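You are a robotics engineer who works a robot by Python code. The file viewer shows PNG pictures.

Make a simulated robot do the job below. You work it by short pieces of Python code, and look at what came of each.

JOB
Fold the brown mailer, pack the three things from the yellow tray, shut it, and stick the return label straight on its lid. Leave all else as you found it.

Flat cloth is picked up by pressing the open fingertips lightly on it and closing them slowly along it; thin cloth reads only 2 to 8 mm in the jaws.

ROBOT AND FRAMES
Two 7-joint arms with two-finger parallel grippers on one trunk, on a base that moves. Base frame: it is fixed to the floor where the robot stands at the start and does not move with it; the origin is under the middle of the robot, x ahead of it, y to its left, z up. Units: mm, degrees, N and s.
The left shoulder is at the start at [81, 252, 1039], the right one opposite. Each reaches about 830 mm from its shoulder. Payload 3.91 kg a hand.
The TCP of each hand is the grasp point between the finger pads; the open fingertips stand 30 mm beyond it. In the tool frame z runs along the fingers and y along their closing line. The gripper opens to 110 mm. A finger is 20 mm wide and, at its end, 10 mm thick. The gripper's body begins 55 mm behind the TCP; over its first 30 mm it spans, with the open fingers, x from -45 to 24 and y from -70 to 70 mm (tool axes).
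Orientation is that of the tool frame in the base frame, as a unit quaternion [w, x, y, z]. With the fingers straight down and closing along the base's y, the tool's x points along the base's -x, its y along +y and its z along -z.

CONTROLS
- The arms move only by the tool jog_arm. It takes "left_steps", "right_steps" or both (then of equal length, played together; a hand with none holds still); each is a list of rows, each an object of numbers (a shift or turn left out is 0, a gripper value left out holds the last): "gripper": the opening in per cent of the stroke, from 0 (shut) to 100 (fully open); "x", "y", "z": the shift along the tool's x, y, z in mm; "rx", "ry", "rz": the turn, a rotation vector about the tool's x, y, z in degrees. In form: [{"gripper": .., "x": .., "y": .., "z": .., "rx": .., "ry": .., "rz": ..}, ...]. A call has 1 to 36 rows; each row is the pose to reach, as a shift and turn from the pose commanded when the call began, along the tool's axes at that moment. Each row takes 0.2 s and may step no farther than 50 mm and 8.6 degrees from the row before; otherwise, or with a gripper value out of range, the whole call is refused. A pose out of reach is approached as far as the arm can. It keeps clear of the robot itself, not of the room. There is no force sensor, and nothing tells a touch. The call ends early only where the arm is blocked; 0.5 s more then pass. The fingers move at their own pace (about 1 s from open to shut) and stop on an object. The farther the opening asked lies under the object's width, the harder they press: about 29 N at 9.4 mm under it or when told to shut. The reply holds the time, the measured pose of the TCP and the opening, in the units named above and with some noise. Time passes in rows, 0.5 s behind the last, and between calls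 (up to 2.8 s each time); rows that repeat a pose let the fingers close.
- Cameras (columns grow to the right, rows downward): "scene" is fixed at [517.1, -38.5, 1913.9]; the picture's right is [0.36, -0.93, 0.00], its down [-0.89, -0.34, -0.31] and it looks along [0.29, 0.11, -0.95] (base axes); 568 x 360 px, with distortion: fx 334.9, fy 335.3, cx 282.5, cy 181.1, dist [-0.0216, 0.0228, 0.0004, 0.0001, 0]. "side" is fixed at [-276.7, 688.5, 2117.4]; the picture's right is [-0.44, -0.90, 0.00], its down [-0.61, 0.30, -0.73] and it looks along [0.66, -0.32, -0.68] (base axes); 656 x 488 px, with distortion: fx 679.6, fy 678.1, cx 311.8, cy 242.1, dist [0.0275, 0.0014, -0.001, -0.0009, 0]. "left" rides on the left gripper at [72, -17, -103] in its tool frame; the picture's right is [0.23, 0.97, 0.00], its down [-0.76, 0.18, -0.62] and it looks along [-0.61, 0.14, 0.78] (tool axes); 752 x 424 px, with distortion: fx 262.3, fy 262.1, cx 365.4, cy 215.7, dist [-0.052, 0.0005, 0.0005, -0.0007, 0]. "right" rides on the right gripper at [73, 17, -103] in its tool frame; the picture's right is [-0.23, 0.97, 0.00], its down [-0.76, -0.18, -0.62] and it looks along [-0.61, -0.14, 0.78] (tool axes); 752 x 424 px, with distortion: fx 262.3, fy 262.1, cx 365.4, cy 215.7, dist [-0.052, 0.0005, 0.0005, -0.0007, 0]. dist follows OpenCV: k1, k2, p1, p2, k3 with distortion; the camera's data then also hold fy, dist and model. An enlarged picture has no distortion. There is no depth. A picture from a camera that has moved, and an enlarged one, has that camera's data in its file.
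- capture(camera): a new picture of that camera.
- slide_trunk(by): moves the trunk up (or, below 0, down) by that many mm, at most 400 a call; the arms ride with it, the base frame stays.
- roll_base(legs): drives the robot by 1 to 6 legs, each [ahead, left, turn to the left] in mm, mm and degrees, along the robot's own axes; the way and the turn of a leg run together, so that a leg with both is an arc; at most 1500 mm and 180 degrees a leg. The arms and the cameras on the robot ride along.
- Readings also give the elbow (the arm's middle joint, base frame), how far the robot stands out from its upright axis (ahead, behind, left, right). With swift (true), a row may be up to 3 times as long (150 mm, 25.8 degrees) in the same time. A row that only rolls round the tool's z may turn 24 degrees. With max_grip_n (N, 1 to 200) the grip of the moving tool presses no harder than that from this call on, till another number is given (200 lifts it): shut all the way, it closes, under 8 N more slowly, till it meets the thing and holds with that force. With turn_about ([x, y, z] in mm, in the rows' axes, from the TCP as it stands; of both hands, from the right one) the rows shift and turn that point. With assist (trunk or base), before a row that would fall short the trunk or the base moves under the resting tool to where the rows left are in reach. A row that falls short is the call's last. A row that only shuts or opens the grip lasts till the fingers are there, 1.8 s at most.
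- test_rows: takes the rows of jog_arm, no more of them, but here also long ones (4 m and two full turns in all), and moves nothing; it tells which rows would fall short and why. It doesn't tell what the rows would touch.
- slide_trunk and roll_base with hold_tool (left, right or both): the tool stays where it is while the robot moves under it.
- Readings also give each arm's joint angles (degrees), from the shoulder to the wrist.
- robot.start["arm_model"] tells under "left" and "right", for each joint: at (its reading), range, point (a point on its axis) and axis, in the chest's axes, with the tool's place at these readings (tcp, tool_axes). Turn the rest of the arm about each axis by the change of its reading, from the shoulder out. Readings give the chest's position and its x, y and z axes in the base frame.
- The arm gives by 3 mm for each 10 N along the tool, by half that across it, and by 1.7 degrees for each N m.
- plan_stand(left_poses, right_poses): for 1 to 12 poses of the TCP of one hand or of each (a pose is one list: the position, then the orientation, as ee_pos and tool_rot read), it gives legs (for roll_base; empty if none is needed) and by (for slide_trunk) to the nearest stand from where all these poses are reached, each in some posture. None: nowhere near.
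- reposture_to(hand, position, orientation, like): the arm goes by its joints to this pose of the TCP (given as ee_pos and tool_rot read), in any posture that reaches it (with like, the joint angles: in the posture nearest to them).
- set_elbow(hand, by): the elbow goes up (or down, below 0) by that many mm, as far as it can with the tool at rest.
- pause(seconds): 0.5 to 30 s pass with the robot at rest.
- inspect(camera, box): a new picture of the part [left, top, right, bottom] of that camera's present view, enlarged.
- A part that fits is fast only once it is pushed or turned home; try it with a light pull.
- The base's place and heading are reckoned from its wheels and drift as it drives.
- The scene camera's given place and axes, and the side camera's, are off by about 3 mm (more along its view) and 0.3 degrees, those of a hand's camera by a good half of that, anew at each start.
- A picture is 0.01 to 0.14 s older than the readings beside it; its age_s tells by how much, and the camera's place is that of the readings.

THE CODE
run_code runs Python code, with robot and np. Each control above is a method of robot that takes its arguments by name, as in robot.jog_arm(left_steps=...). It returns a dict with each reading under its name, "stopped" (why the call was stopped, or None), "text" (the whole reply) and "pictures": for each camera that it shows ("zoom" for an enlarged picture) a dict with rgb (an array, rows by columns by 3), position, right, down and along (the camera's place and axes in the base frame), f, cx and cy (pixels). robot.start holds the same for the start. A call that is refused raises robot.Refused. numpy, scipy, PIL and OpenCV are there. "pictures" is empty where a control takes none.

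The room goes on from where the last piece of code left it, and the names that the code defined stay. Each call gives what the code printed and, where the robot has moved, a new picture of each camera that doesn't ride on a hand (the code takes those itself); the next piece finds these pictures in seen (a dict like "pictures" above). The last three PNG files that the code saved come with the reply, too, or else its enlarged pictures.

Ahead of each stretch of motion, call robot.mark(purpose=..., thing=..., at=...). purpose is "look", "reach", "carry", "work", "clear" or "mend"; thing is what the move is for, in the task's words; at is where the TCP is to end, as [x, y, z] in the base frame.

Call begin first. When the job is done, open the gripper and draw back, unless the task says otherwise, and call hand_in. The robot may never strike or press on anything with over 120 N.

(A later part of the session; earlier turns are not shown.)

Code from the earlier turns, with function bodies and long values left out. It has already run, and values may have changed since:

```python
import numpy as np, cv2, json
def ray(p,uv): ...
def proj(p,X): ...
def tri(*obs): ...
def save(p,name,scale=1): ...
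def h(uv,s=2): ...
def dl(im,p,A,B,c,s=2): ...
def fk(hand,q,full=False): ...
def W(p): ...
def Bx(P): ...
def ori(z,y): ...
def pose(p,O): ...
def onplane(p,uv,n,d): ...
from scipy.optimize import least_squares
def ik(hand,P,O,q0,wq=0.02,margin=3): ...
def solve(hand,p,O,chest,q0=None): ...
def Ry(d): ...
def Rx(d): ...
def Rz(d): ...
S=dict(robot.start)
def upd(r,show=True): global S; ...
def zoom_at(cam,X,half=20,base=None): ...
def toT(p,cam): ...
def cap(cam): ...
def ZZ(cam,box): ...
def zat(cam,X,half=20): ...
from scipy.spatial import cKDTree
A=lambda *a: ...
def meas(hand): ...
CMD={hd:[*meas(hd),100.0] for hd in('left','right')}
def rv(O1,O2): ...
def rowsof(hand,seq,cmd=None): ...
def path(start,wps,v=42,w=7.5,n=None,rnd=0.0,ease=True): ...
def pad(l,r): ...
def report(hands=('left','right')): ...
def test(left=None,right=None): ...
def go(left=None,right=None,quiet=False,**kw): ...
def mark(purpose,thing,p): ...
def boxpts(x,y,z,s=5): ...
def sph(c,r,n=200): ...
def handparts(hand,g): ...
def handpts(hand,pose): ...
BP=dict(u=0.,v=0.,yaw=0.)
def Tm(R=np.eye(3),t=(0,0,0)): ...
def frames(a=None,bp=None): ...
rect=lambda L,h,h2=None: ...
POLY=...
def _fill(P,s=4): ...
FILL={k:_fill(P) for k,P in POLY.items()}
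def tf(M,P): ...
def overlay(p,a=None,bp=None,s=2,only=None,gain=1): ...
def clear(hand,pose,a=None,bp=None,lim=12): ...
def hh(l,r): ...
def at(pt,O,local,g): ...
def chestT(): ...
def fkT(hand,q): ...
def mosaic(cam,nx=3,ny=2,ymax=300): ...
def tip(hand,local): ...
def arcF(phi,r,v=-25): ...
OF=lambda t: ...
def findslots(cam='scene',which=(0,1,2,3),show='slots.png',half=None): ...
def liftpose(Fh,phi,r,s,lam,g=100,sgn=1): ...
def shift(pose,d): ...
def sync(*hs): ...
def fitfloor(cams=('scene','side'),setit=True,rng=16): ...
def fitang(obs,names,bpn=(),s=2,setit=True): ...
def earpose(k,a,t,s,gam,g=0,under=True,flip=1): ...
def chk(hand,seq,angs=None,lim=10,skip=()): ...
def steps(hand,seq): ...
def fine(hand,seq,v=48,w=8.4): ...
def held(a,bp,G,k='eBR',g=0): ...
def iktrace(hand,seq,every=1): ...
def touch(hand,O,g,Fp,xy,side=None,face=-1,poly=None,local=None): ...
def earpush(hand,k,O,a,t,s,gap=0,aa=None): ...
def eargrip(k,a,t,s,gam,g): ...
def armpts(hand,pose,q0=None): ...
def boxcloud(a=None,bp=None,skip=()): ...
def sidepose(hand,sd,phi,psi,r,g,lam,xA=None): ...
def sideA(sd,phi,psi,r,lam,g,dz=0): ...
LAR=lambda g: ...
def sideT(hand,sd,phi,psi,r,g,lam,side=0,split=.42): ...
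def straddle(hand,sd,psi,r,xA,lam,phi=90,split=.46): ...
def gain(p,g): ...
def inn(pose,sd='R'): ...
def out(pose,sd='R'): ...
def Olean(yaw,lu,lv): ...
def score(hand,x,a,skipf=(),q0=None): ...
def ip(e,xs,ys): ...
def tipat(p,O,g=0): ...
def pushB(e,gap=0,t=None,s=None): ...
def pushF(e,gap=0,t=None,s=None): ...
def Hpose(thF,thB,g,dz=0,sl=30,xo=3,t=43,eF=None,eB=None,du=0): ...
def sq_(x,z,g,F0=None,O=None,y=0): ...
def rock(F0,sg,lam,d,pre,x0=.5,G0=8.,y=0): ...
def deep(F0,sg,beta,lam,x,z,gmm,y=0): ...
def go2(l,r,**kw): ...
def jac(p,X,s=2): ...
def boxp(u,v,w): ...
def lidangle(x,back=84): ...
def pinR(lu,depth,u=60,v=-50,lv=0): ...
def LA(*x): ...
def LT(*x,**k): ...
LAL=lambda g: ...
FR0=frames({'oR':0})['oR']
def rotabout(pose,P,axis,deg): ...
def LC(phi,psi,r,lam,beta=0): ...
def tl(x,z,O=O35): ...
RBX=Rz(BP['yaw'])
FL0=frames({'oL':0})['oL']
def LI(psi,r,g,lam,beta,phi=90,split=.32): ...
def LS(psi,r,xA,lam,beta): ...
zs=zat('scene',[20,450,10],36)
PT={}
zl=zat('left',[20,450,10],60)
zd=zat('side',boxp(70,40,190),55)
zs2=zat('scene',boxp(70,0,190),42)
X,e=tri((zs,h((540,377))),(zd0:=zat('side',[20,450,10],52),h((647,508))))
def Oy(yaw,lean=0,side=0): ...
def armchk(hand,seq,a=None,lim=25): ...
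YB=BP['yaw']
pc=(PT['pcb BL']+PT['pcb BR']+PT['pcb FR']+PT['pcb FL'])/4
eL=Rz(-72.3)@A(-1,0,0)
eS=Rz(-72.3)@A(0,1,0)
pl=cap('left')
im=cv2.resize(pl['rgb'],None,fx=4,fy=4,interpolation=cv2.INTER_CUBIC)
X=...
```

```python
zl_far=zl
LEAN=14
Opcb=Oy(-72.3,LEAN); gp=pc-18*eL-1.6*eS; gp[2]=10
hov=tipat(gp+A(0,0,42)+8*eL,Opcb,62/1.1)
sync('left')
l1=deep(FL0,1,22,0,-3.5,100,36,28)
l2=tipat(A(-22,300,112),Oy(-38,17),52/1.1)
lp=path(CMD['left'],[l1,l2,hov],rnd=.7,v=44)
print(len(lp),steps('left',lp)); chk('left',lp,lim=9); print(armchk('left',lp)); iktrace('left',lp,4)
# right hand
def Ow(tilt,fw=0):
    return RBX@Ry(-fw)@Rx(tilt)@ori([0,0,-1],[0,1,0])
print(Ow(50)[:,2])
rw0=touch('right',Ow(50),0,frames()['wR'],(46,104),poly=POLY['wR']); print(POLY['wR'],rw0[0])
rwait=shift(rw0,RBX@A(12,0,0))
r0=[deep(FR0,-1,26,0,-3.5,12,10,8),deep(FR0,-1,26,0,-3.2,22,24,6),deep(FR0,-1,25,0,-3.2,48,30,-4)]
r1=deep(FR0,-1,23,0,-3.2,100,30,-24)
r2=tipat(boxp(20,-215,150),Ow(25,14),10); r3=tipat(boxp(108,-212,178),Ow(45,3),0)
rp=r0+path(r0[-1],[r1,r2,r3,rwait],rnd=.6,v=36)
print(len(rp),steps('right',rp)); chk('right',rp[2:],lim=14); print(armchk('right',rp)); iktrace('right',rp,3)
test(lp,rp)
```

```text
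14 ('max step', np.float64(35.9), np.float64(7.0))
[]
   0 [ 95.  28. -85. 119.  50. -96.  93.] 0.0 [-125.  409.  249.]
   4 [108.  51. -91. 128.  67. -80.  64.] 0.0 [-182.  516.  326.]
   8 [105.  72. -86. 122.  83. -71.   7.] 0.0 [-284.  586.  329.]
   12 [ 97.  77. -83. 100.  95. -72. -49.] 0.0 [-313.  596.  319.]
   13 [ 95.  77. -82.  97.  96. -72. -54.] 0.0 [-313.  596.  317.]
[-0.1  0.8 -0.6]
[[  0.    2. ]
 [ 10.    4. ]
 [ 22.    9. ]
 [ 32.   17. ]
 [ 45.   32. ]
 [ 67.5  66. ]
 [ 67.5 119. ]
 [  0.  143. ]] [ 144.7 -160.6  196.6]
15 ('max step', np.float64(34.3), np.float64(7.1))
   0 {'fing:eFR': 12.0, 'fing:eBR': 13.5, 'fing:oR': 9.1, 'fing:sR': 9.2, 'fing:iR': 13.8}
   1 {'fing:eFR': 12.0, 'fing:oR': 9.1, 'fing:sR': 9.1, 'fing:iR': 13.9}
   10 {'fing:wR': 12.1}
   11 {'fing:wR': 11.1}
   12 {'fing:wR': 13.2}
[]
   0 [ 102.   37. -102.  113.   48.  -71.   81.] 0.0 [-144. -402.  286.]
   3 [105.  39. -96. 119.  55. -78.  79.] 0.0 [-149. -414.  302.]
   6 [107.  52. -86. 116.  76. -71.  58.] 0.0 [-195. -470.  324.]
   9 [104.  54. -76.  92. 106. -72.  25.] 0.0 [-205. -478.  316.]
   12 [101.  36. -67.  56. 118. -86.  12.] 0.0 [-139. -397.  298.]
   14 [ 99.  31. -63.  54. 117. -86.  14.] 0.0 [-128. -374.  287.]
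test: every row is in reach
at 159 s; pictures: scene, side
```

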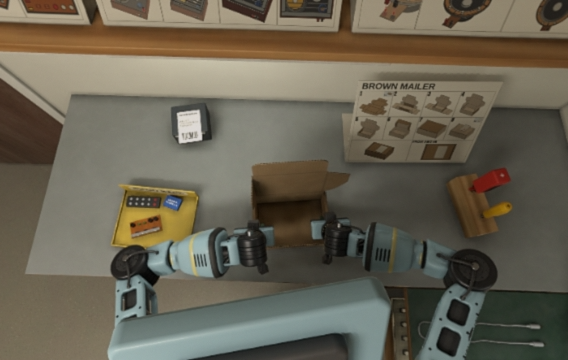

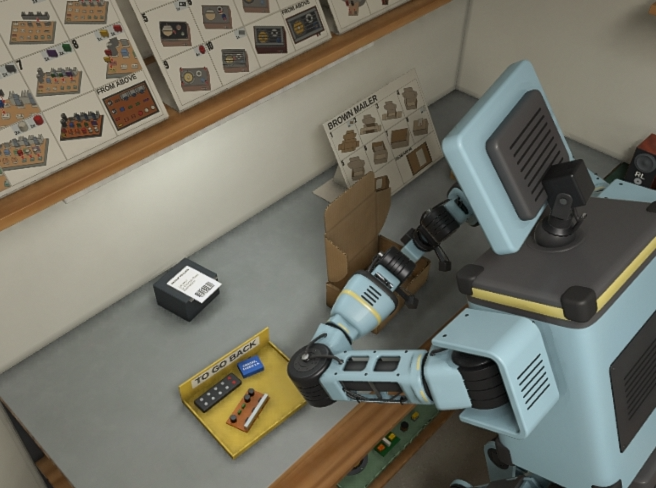

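```python
r0=[deep(FR0,-1,26,0,-3.5,10,24,8),deep(FR0,-1,26,0,-3.5,13,28,7),deep(FR0,-1,25.5,0,-3.5,30,30,2)]
rp=r0+path(r0[-1],[r1,r2,r3,rwait],rnd=.6,v=38); print(len(rp),steps('right',rp)); chk('right',rp[2:],lim=8)
mark('reach','circuit board in the yellow tray',hov[0]); go(lp,rp,max_grip_n=200)
pl=cap('left'); im=cv2.resize(pl['rgb'],None,fx=2,fy=2,interpolation=cv2.INTER_CUBIC)
for k,X in PT.items():
    q=(proj(pl,X)+.5)*2-.5; cv2.circle(im,(int(q[0]),int(q[1])),2,(255,0,255),-1)
save(im,'a.png')
zl=zat('left',[25,470,10],125); save(zl,'b.png',2)
```

```text
15 ('max step', np.float64(36.7), np.float64(7.2))
TXT: ["left joints allow a turn about the tool's z of: [110.0, -220.0]", "right joints allow a turn about the tool's z of: [170.0, -190.0]"]
left at [ -4.9 468.7  77.9] err [ 1.  -1.  -3.2] rot [ 0.1 -0.1  0.2] open 61.9 q [ 81.  75. -66.  97.  93. -75. -54.] elb [-312.  594.  302.]
right at [ 154.2 -159.8  197.7] err [-2.4 -0.4  1.1] rot [0.  0.2 0.1] open 0.0 q [106.  33. -79.  54. 130. -80.  11.] elb [-127. -383.  317.]
at 163 s; pictures: scene, side, a.png, b.png
```

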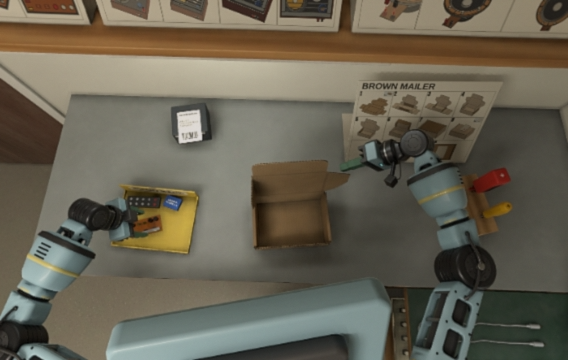

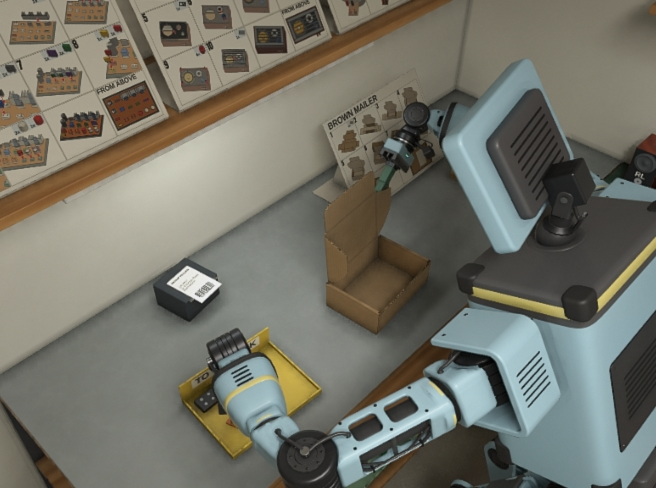

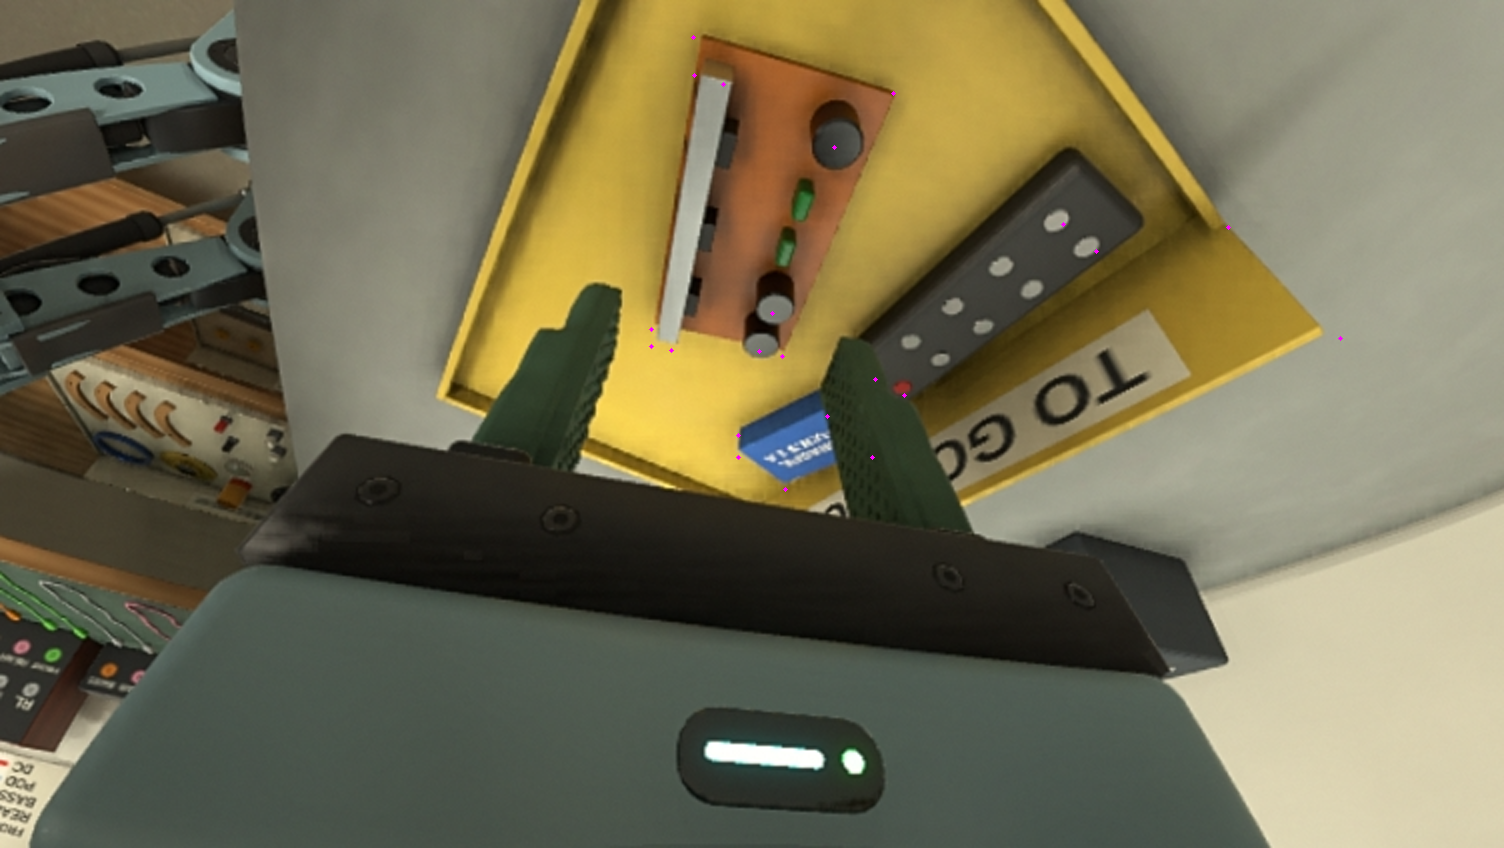

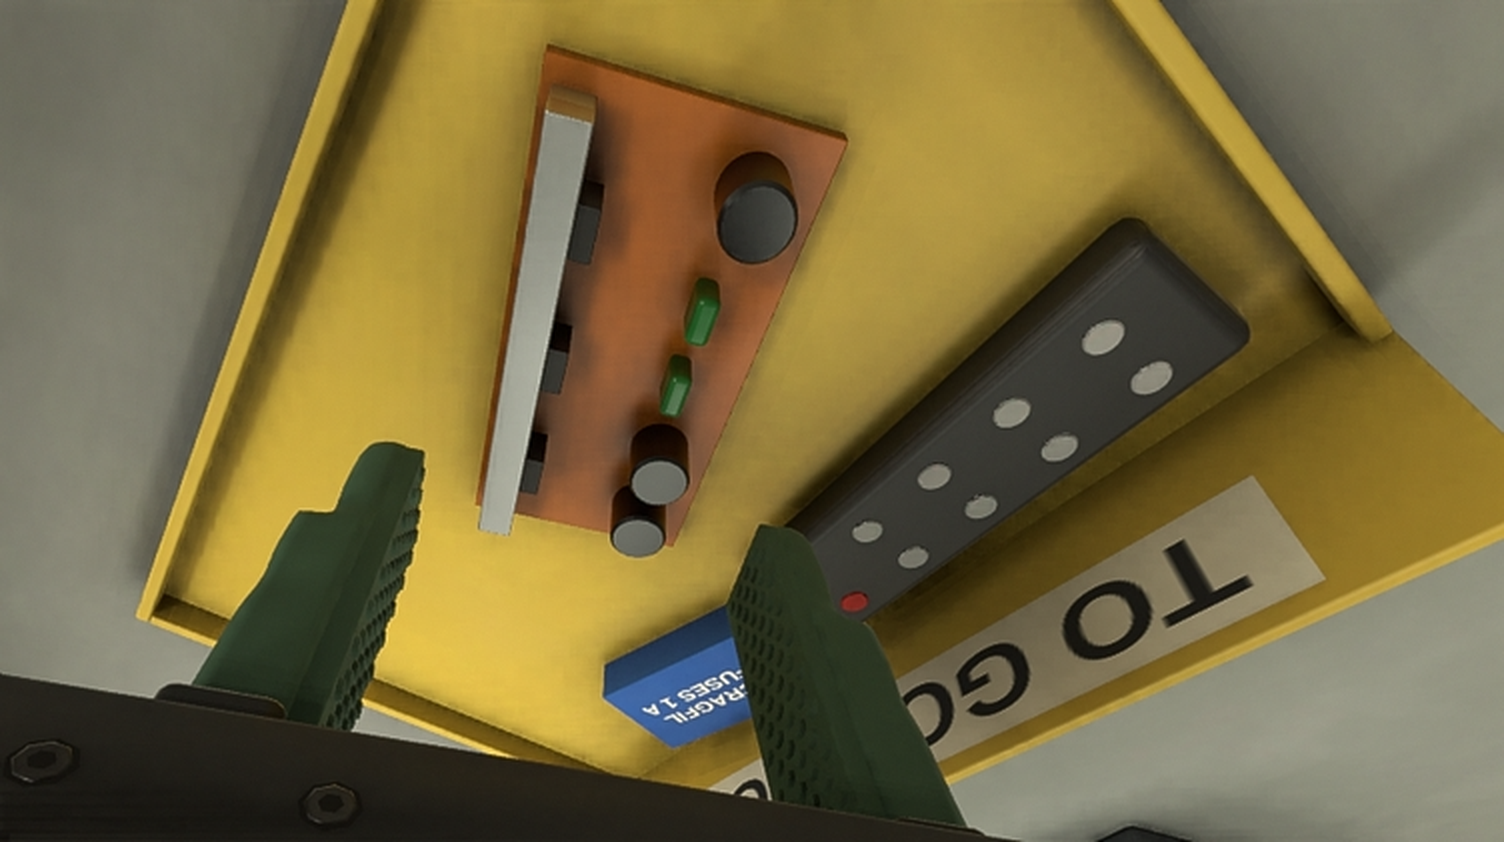

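```python
ob={'pcb FL':(546,52),'pcb BL':(846,141),'pcb FR':(476,503),'pcb BR':(671,546),'hs L front':(544,110),'hs L back':(592,123),'hs R front':(479,530),'hs R back':(510,534),'cap L':(757,222),'cap 2':(659,482),'cap R':(638,537),'rem f1':(1103,337),'rem b1':(1151,377),'rem b5':(853,602),'fuse FR':(603,697),'fuse BR':(674,748),'fuse FR bot':(605,664)}
obf={'pcb FR':(805,259),'pcb BR':(513,382),'hs R front':(862,340),'hs R back':(813,359),'fuse FR':(241,399),'fuse BR':(39,440),'fuse FL':(335,466),'fuse BL':(137,499),'rem f5':(419,487),'rem b5':(340,506),'rem f1':(656,548),'rem b1':(572,564),'sign TL':(566,780)}
def fo(x,both=False):
    r=[(proj(zl,PT[k]+x)-np.array(h(uv)))*np.linalg.norm(PT[k]-zl['position'])/zl['f'] for k,uv in ob.items()]
    if both: r+=[.4*(proj(zl_far,PT[k]+x)-np.array(h(uv)))*np.linalg.norm(PT[k]-zl_far['position'])/zl_far['f'] for k,uv in obf.items()]
    return np.concatenate(r)
for b in(False,True):
    r=least_squares(fo,[0,0,0],args=(b,)); print(r.x.round(1),r.fun.round(1))
for k in ob:
    if k in obf: X,e=tri((zl,h(ob[k])),(zl_far,h(obf[k]))); print(k,(X-PT[k]).round(1),e)
# finger profile
m=meas('left'); g=S['left_opening']/2
for nm,uv in(('tip out',(372,446)),('step low',(338,511)),('step top',(299,513)),('mid',(268,583)),('base',(199,684)),('tip in',(424,452))):
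    d=m[1].T@ray(zl,h(uv))[0]; o=m[1].T@(zl['position']-m[0])
    print(nm,[(o+d*(x0-o[0])/d[0]+A(0,g,0)).round(1) for x0 in(10,6)])
```

```text
[ 1.8 -1.3 -5.7] [-0.7  0.2 -0.4 -0.6  0.2  0.   0.4 -0.3  0.1  0.6 -0.8  0.8 -0.2 -0.3 -0.6  0.3 -0.9  0.6 -0.4 -0.6 -0.1 -0.1  0.1 -0.2  0.9 -0.1  0.7 -0.1  0.8
  0.2  0.6 -0.7  0.4  0. ]
[ 2.5 -1.5 -5.9] [-0.1  1.  -0.   0.1  0.7  0.4  0.8  0.   0.6  1.3 -0.3  1.5  0.3  0.1 -0.2  0.7 -0.5  1.2  0.  -0.2  0.3  0.2  0.3  0.3  1.   0.4  1.   0.2  1.2
  0.4  1.  -0.5  0.8  0.3  1.3 -1.2  0.4 -1.3  1.  -1.4  0.7 -1.5  0.2 -1.2 -0.2 -1.1  0.5 -1.1  0.7 -0.5  1.  -0.7  0.9 -0.7  1.7 -0.6  1.6 -0.6
  0.4 -0.7]
pcb FR [ 2.9 -1.4 -5.1] [1.4, 1.4]
pcb BR [ 2.4 -1.6 -4.5] [1.3, 1.3]
hs R front [ 3.1 -1.1 -4.7] [1.2, 1.2]
hs R back [ 3.2 -0.3 -4.8] [1.2, 1.2]
rem f1 [ 3.6 -1.8 -6. ] [1.2, 1.2]
rem b1 [ 3.4 -2.1 -6.1] [1.3, 1.3]
rem b5 [ 2.8 -2.4 -5.5] [1.2, 1.2]
fuse FR [ 2.1 -1.7 -4.6] [1.6, 1.6]
fuse BR [ 1.8 -1.6 -4. ] [0.9, 0.9]
tip out [array([ 10. , -10.5,  29.8]), array([  6. , -12. ,  38.2])]
step low [array([ 10. , -10.5,   5.7]), array([  6. , -12. ,  12.6])]
step top [array([ 10. , -15.5,   2.9]), array([  6. , -17.3,   9.6])]
mid [array([ 10. , -14.2, -15.7]), array([  6. , -16. , -10.2])]
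base [array([ 10. , -15.2, -36.4]), array([  6. , -17. , -32.1])]
tip in [array([10. , -1.9, 31.9]), array([ 6. , -2.8, 40.4])]
at 163 s; pictures: none, as the robot has not moved
```

```python
DT=A(2.2,-1.4,-5.4); PT2={k:v+DT for k,v in PT.items()}
def itemchk(seq,grasp,pts,lim=12):
    loc=(pts-grasp[0])@grasp[1]; F=frames(); Q={k:cKDTree(tf(F[k],FILL[k])) for k in('lid','back','wL','wR','front','sL','sR','iL','iR','oL')}; out=[]
    for i,x in enumerate(seq):
        P=x[0]+loc@x[1].T; c={k:round(float(t.query(P)[0].min())) for k,t in Q.items()}; c={k:v for k,v in c.items() if v<lim}
        if c: out.append((i,c))
    return out
def slab(c,e1,l,wd,w0,w1):
    e2=np.cross([0,0,1],e1); return np.array([A(c[0],c[1],0)+a*e1+b*e2+A(0,0,z) for a in np.linspace(-l/2,l/2,21) for b in np.linspace(-wd/2,wd/2,9) for z in(w0,w1)])
sync('left')
gp=pc+DT-18*eL-1.6*eS; gp[2]=4.4
G=tipat(gp,Opcb,62/1.1)
dn=path(CMD['left'],[G],n=4); dn+=[(G[0],G[1],0)]
Ob=Oy(YB,LEAN)
def bt(u,v,w,O=Ob,g=0): return tipat(boxp(u,v,w),O,g)
Gc=(G[0],G[1],0)
car=path(Gc,[shift(Gc,A(-3,0,50)),tipat(A(-25,290,118),Oy(-35,LEAN),0),bt(-25,110,122),bt(-12,10,120),bt(20,-52,100),bt(23,-56,40),bt(23,-56,7.2)],rnd=.6,v=44)
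print(len(car),max(np.linalg.norm(a[0]-b[0]) for a,b in zip(car,car[1:])),max(np.linalg.norm(rv(a[1],b[1])) for a,b in zip(car,car[1:])))
chk('left',[(x[0],x[1],50) for x in car],lim=14); print(armchk('left',car)); print(itemchk(car,G,slab(pc+DT,eL,100,53,-3,14),lim=22)); print(hh(car,None).min())
print([round(float((x[0]+30*x[1][:,2])[2])) for x in car])
test(dn+car,None)
```

```text
20 41.208500137783034 7.096727359973495
   17 {'fing:sR': 12.2, 'fing:iR': 12.2}
   18 {'fing:sR': 11.1, 'fing:iR': 11.1, 'body:sR': 11.6, 'body:iR': 11.6}
   19 {'fing:floor': 6.4, 'fing:sR': 11.2, 'fing:iR': 11.2, 'fing:table': 7.3, 'body:oR': 10.1, 'body:sR': 6.1, 'body:iR': 6.1}
[]
[(12, {'wL': 20})]
96.0
[25, 56, 70, 82, 94, 106, 116, 119, 119, 120, 121, 122, 122, 121, 119, 110, 91, 53, 22, 7]
test: every row is in reach
at 163 s; pictures: scene, side
```

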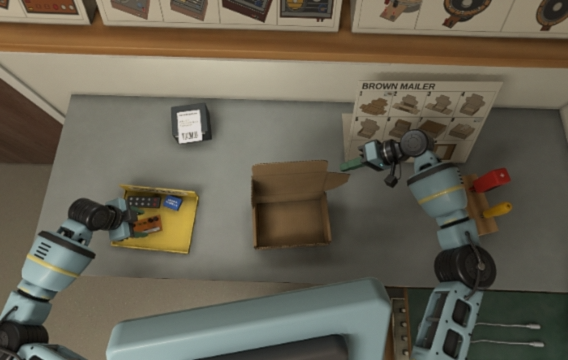

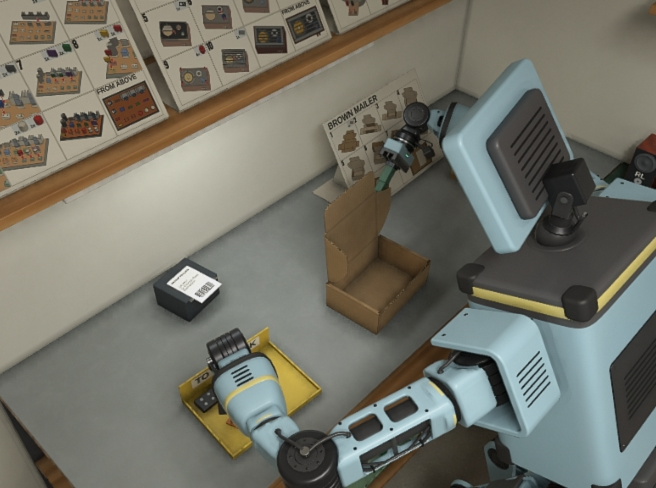

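```python
mark('reach','circuit board',G[0]); go(dn,None,max_grip_n=16)
pl=cap('left'); save(pl,'a.png',2)
zs2=zat('scene',boxp(10,0,80),46); save(overlay(zs2,gain=1.4,only=['lid','tuck','wL','wR','back','oL','sL','sR','front','floor']),'b.png')
```

```text
TXT: ["left joints allow a turn about the tool's z of: [110.0, -220.0]"]
left at [ -3.9 462.   34.3] err [-2.6  1.3  0.8] rot [ 0.1  0.  -0.3] open 53.4 q [ 77.  72. -67.  95.  90. -70. -54.] elb [-303.  585.  285.]
at 165 s; pictures: scene, side, a.png, b.png
```

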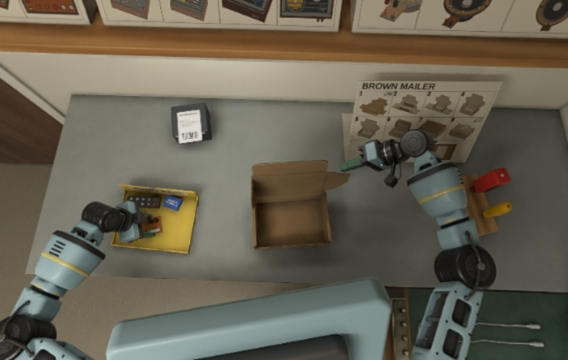

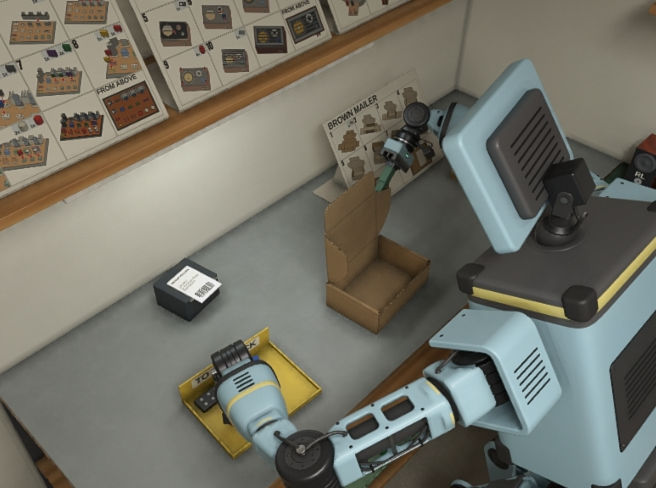

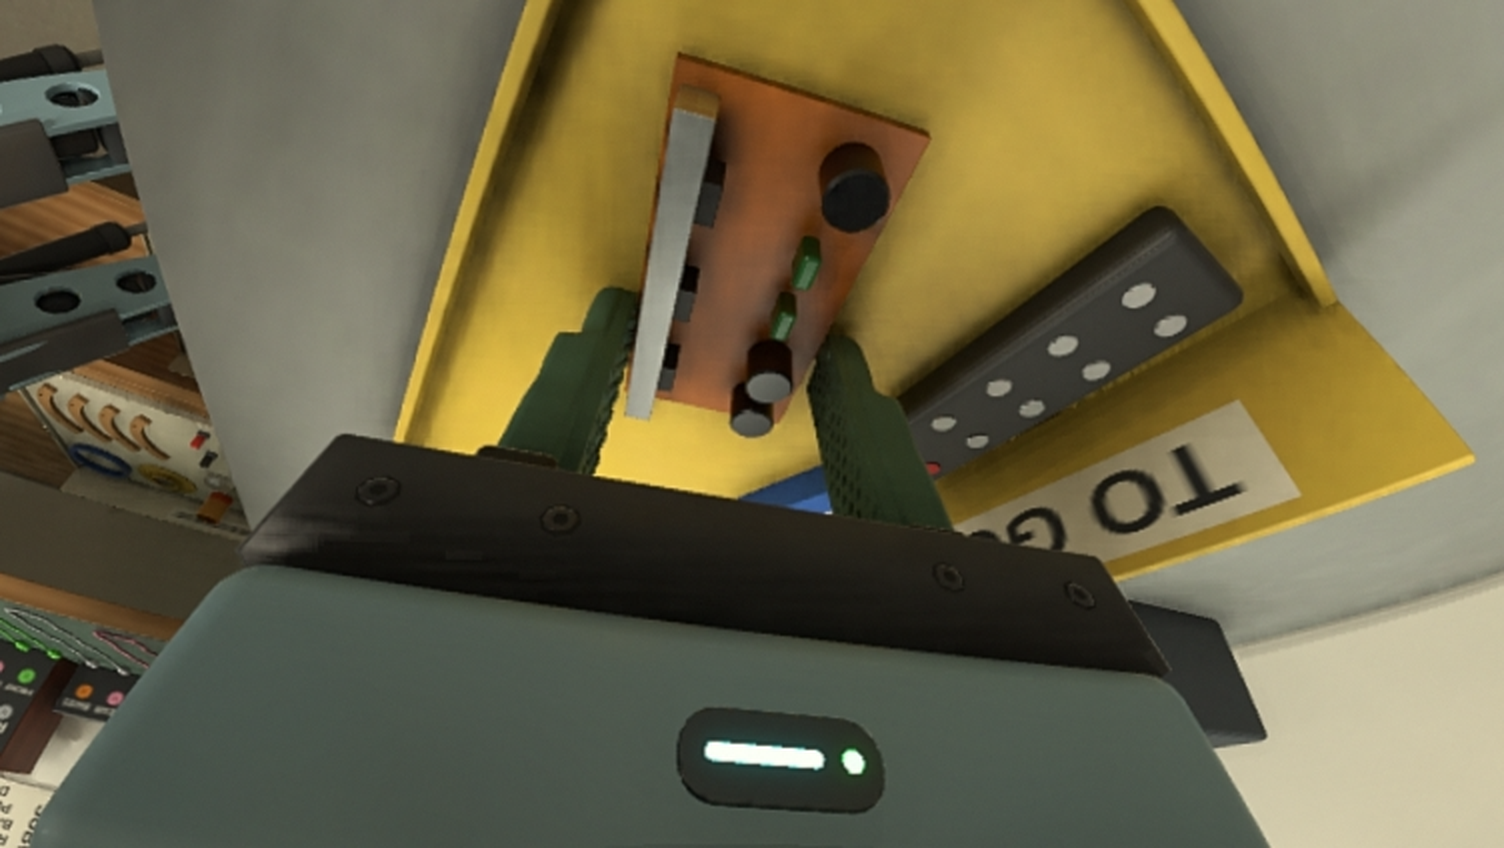

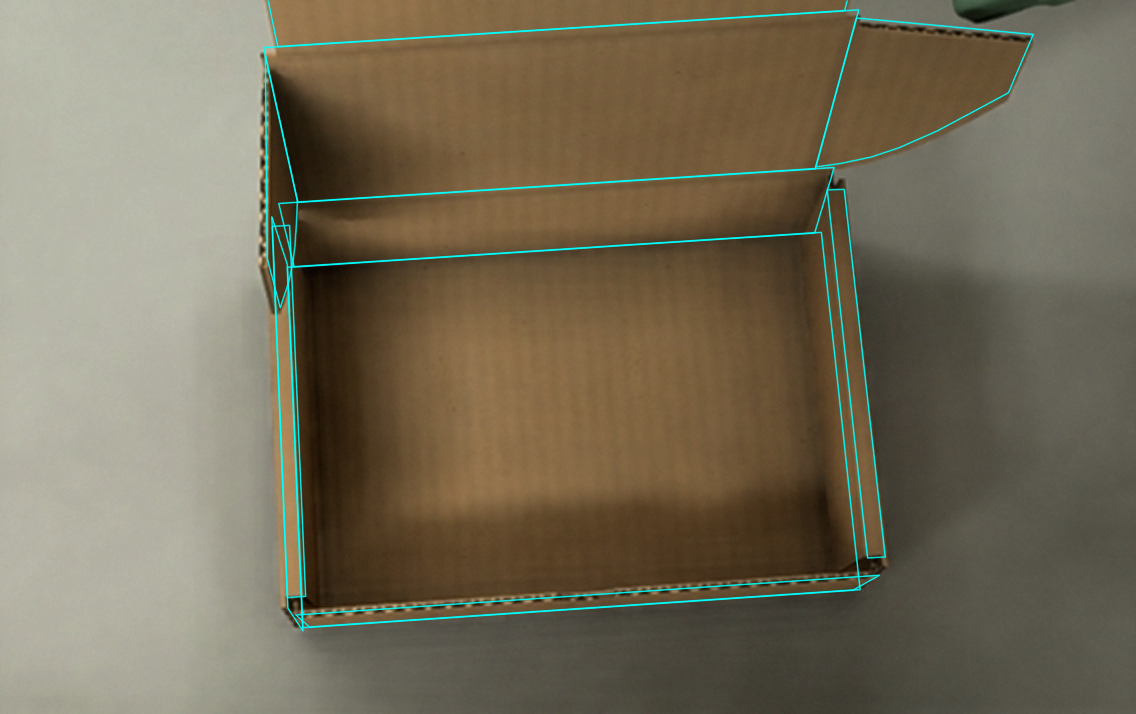

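```python
zl=ZZ('left',[270,120,470,232]); save(gain(zl,1.3),'a.png',2)
zd=zat('side',[0,460,10],25); save(gain(zd,1.3),'b.png',2)
zs2=zat('scene',[0,460,10],18); save(gain(zs2,1.3),'c.png',2)
```

```text
at 165 s; pictures: a.png, b.png, c.png
```

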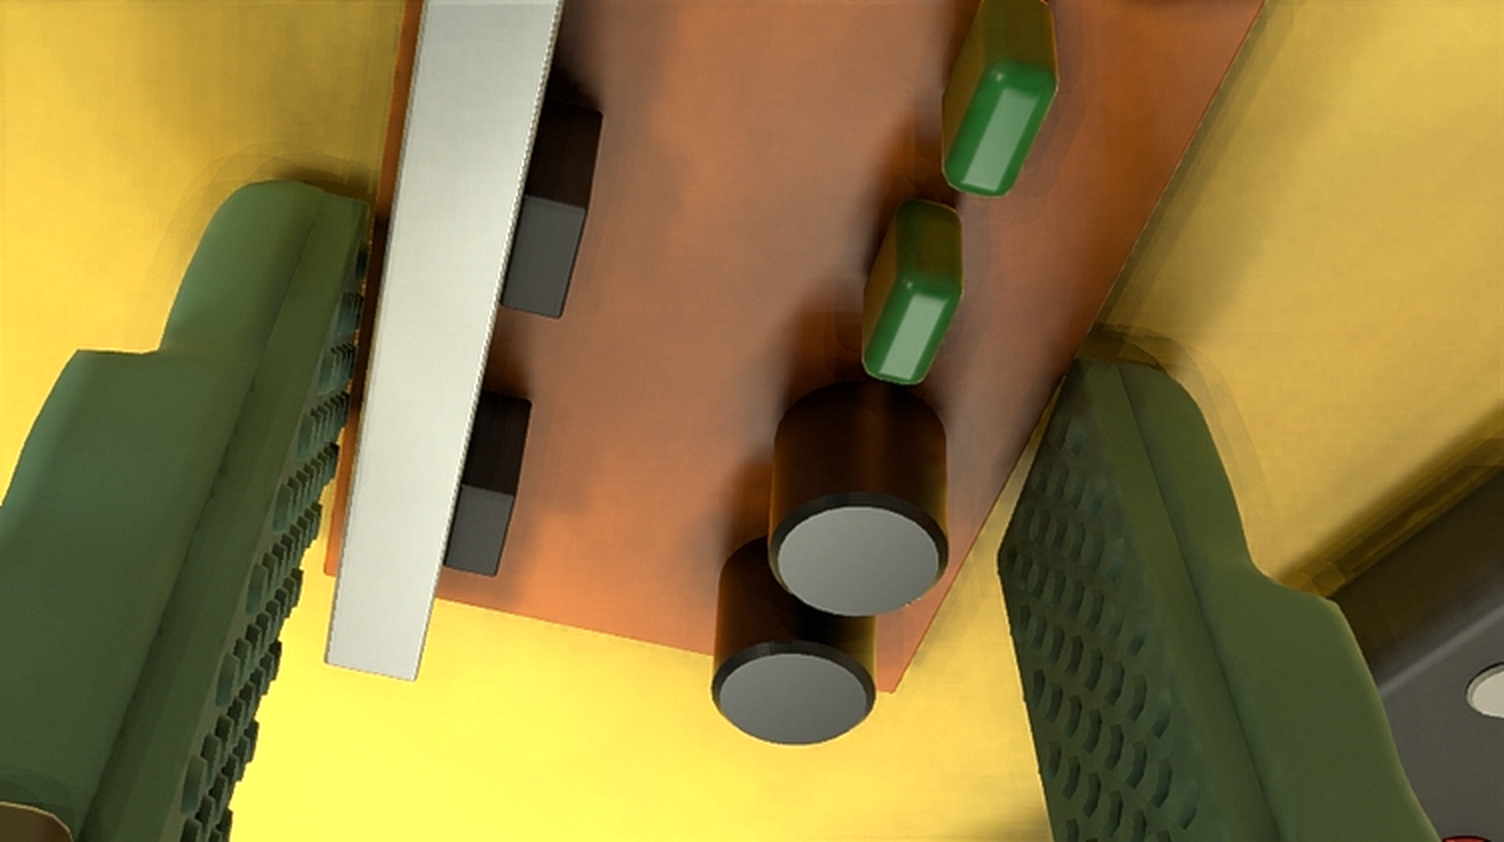

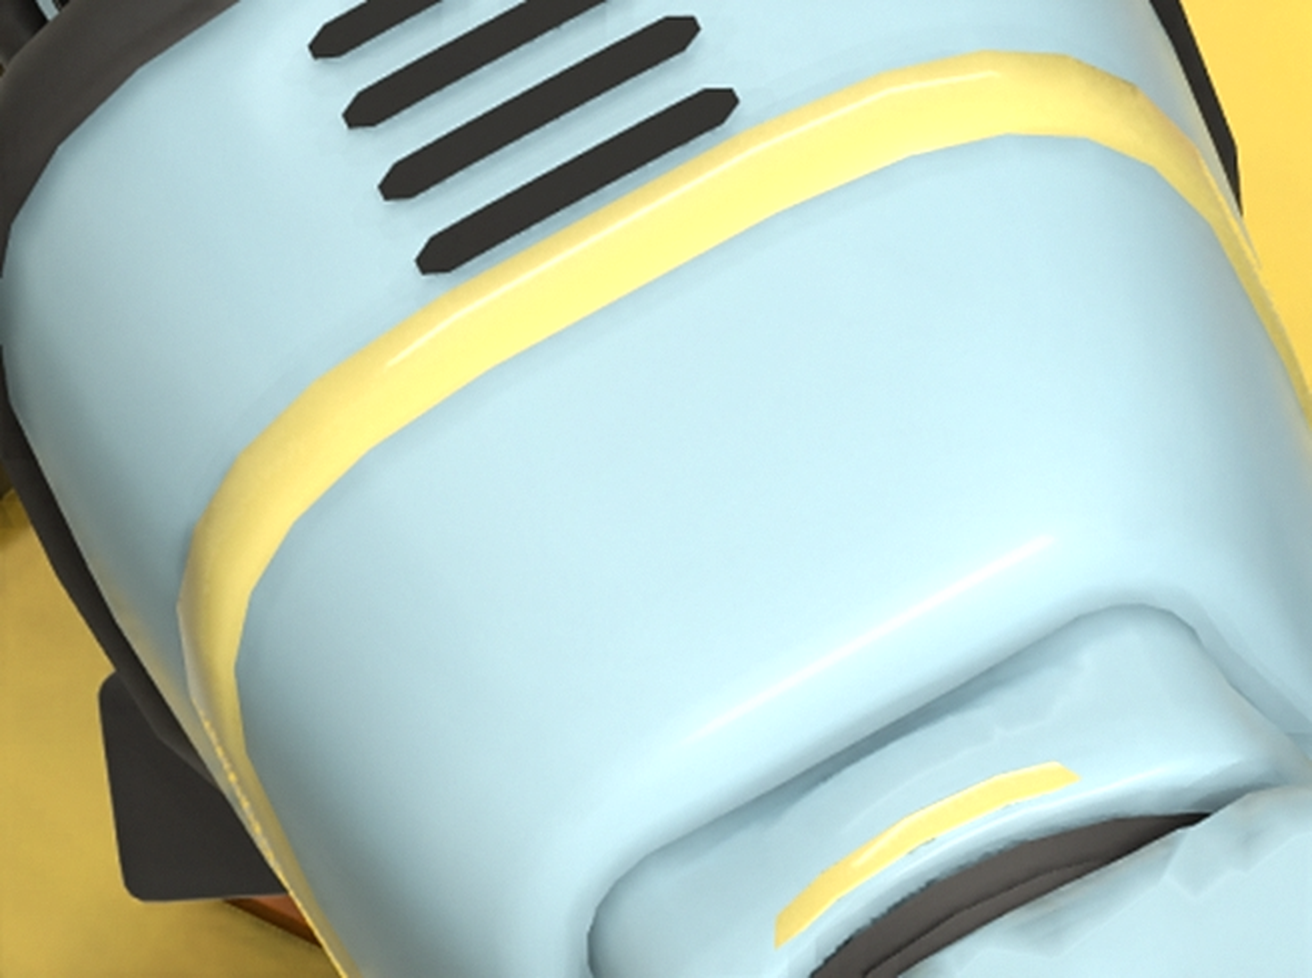

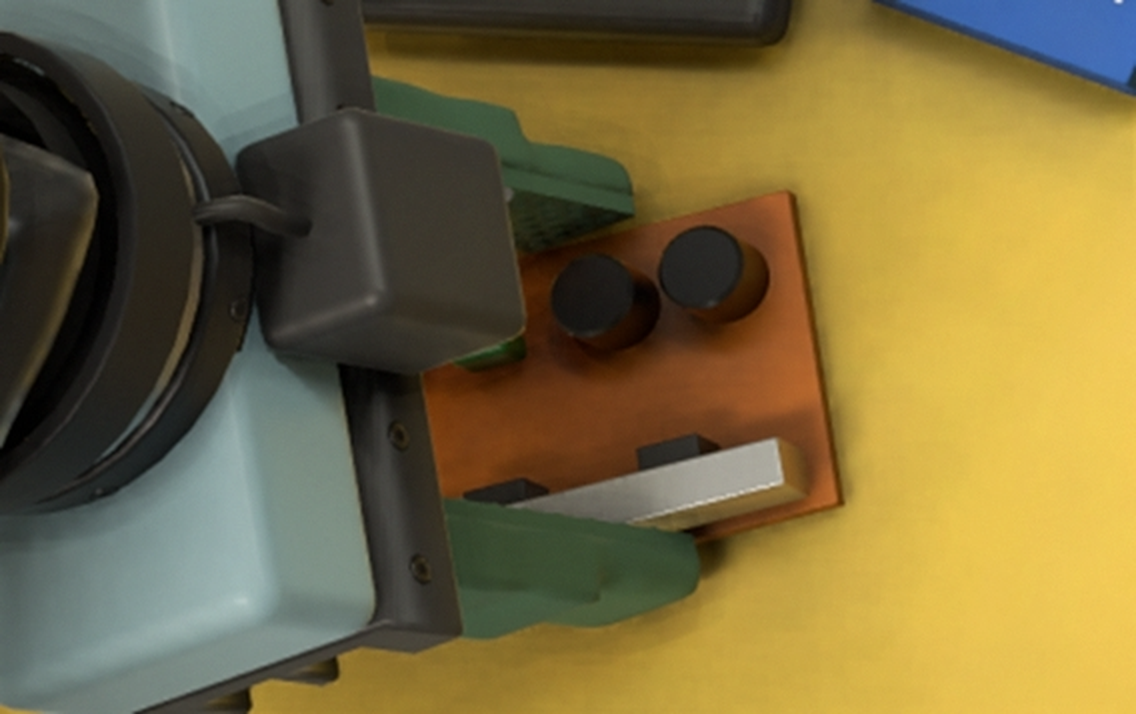

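```python
zw=zat('left',[0,470,5],105); save(zw,'a.png',2)
ob2=[(zl,'pcb FR',(325,574)),(zl,'pcb BR',(891,692)),(zl,'hs R front',(325,662)),(zl,'hs R back',(416,680)),(zl,'cap 2',(861,558)),(zl,'cap R',(795,697)),(pl,'pcb FL',(679,57)),(pl,'pcb BL',(929,137)),(pl,'cap L',(856,200))]
def fo2(x):
    return np.concatenate([(proj(p,pc+Rz(x[3])@(PT[k]-pc)+x[:3])-np.array(h(uv)))*np.linalg.norm(PT[k]-p['position'])/p['f'] for p,k,uv in ob2])
r=least_squares(fo2,[0,0,0,0]); print(r.x.round(1),r.fun.round(1))
m=meas('left'); g=S['left_opening']/2
for nm,uv,y in(('right near',(1083,358),g),('right far',(1000,552),g),('left near',(370,205),-g)):
    d=m[1].T@ray(zl,h(uv))[0]; o=m[1].T@(zl['position']-m[0]); P=o+d*(y-o[1])/d[1]; print(nm,P.round(1),(m[0]+m[1]@P).round(1))
```

```text
[-1.8 -1.6 -4.1 -1.2] [ 0.2 -0.4  0.4 -0.2 -0.1  0.1 -0.4  0.2 -0.3 -0.5 -0.  -0.1 -0.5  0.2  0.8 -0.2 -0.2  0.9]
right near [11.  26.7 29.2] [ 20.3 473.7   3.2]
right far [-8.2 26.7 30.9] [ 26.2 455.6   6.2]
left near [ 14.8 -26.7  21.1] [-32.2 462.6  10.3]
at 165 s; pictures: a.png
```

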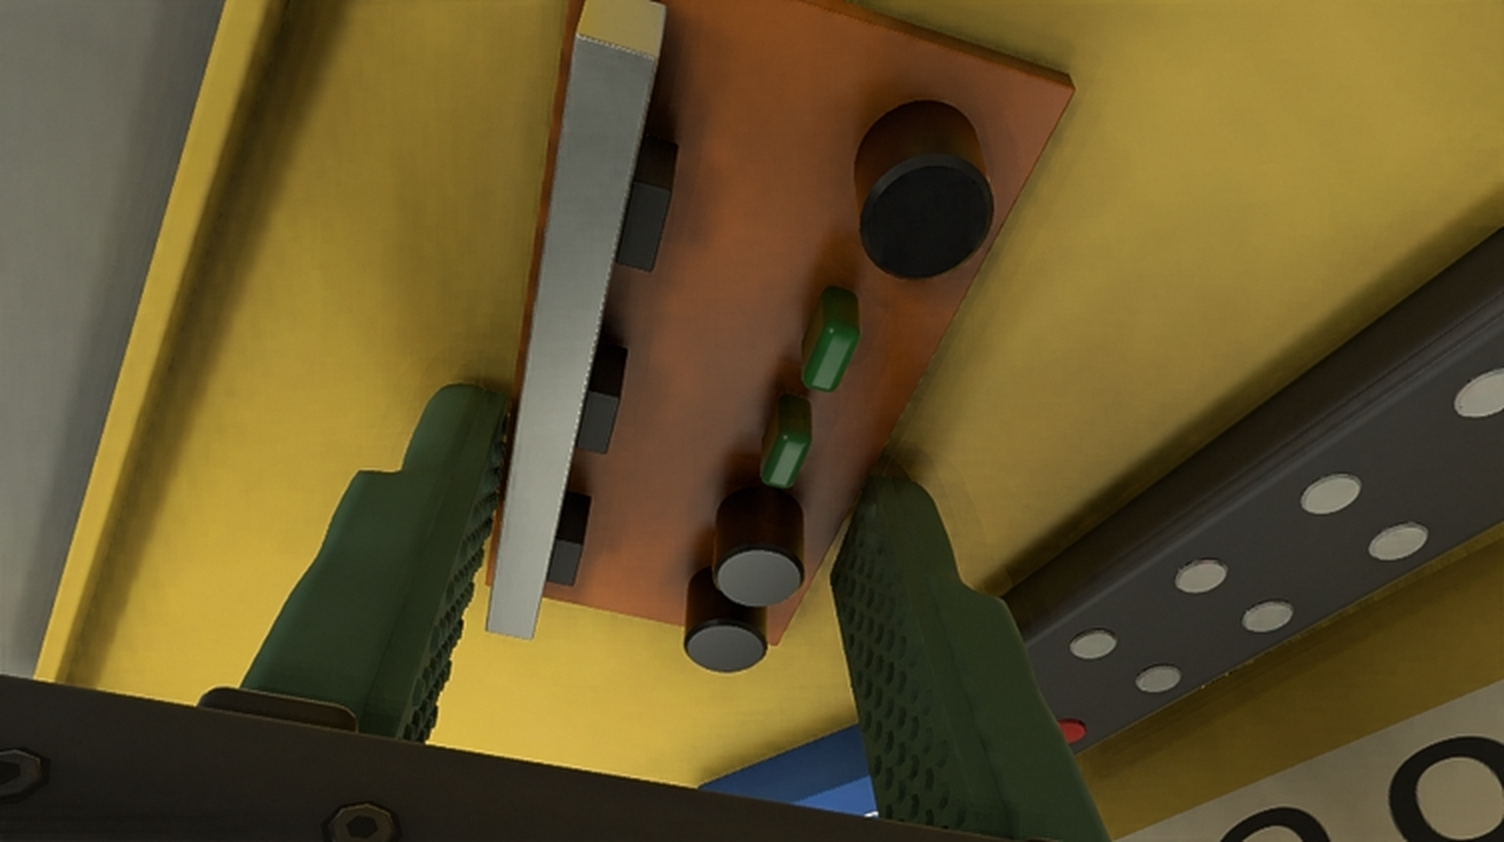

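```python
c=CMD['left']; d1=shift(c,A(0,0,-3.5)); d2=shift(c,A(0,0,-4.5))
mark('reach','circuit board',d2[0]); go([d1,d2],None,max_grip_n=3)
tz=tip('left',[0,0,30])[2]; print('tip w',tz)
```

```text
TXT: ["left joints allow a turn about the tool's z of: [110.0, -220.0]"]
left at [ -3.3 464.1  32.5] err [-2.1  3.3  3.5] rot [ 0.  -0.2 -0.3] open 53.8 q [ 77.  72. -67.  94.  90. -70. -54.] elb [-303.  585.  285.]
tip w 3.4147935755718883
at 166 s; pictures: scene, side
```

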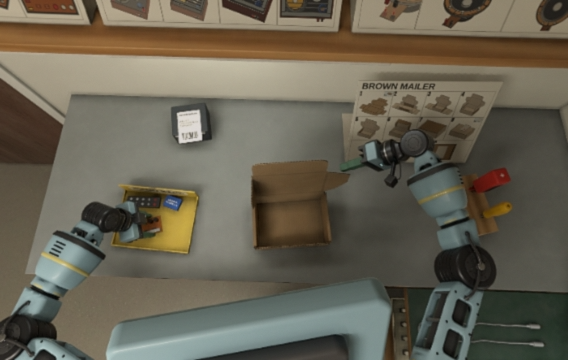

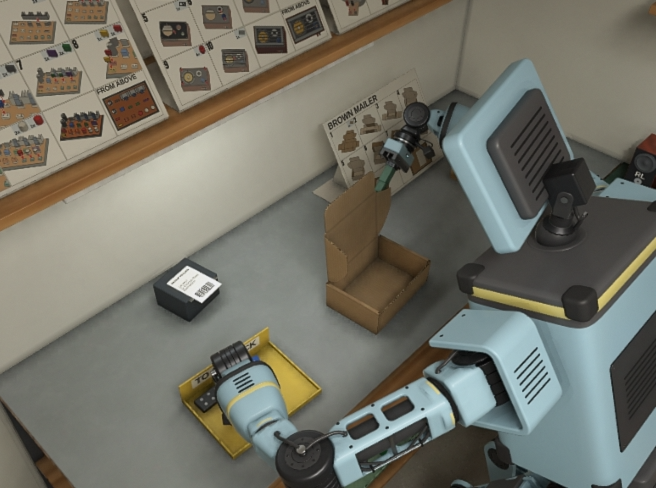

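```python
c=CMD['left']; up=[shift(c,A(0,0,2)),shift(c,A(0,0,12)),shift(c,A(-2,-2,36)),shift(c,A(-4,-10,54))]
mark('carry','circuit board',bt(23,-56,7.2)[0]); go(up,None,max_grip_n=16)
zl=ZZ('left',[270,120,470,232]); save(gain(zl,1.3),'a.png',2); pl=cap('left'); save(pl,'b.png',2)
```

```text
TXT: ["left joints allow a turn about the tool's z of: [120.0, -220.0]"]
left at [ -7.7 453.6  85.2] err [-2.4  2.9  2.2] rot [ 0.1  0.  -0.4] open 53.3 q [ 84.  76. -68. 100.  93. -76. -50.] elb [-315.  596.  304.]
at 167 s; pictures: scene, side, a.png, b.png
```

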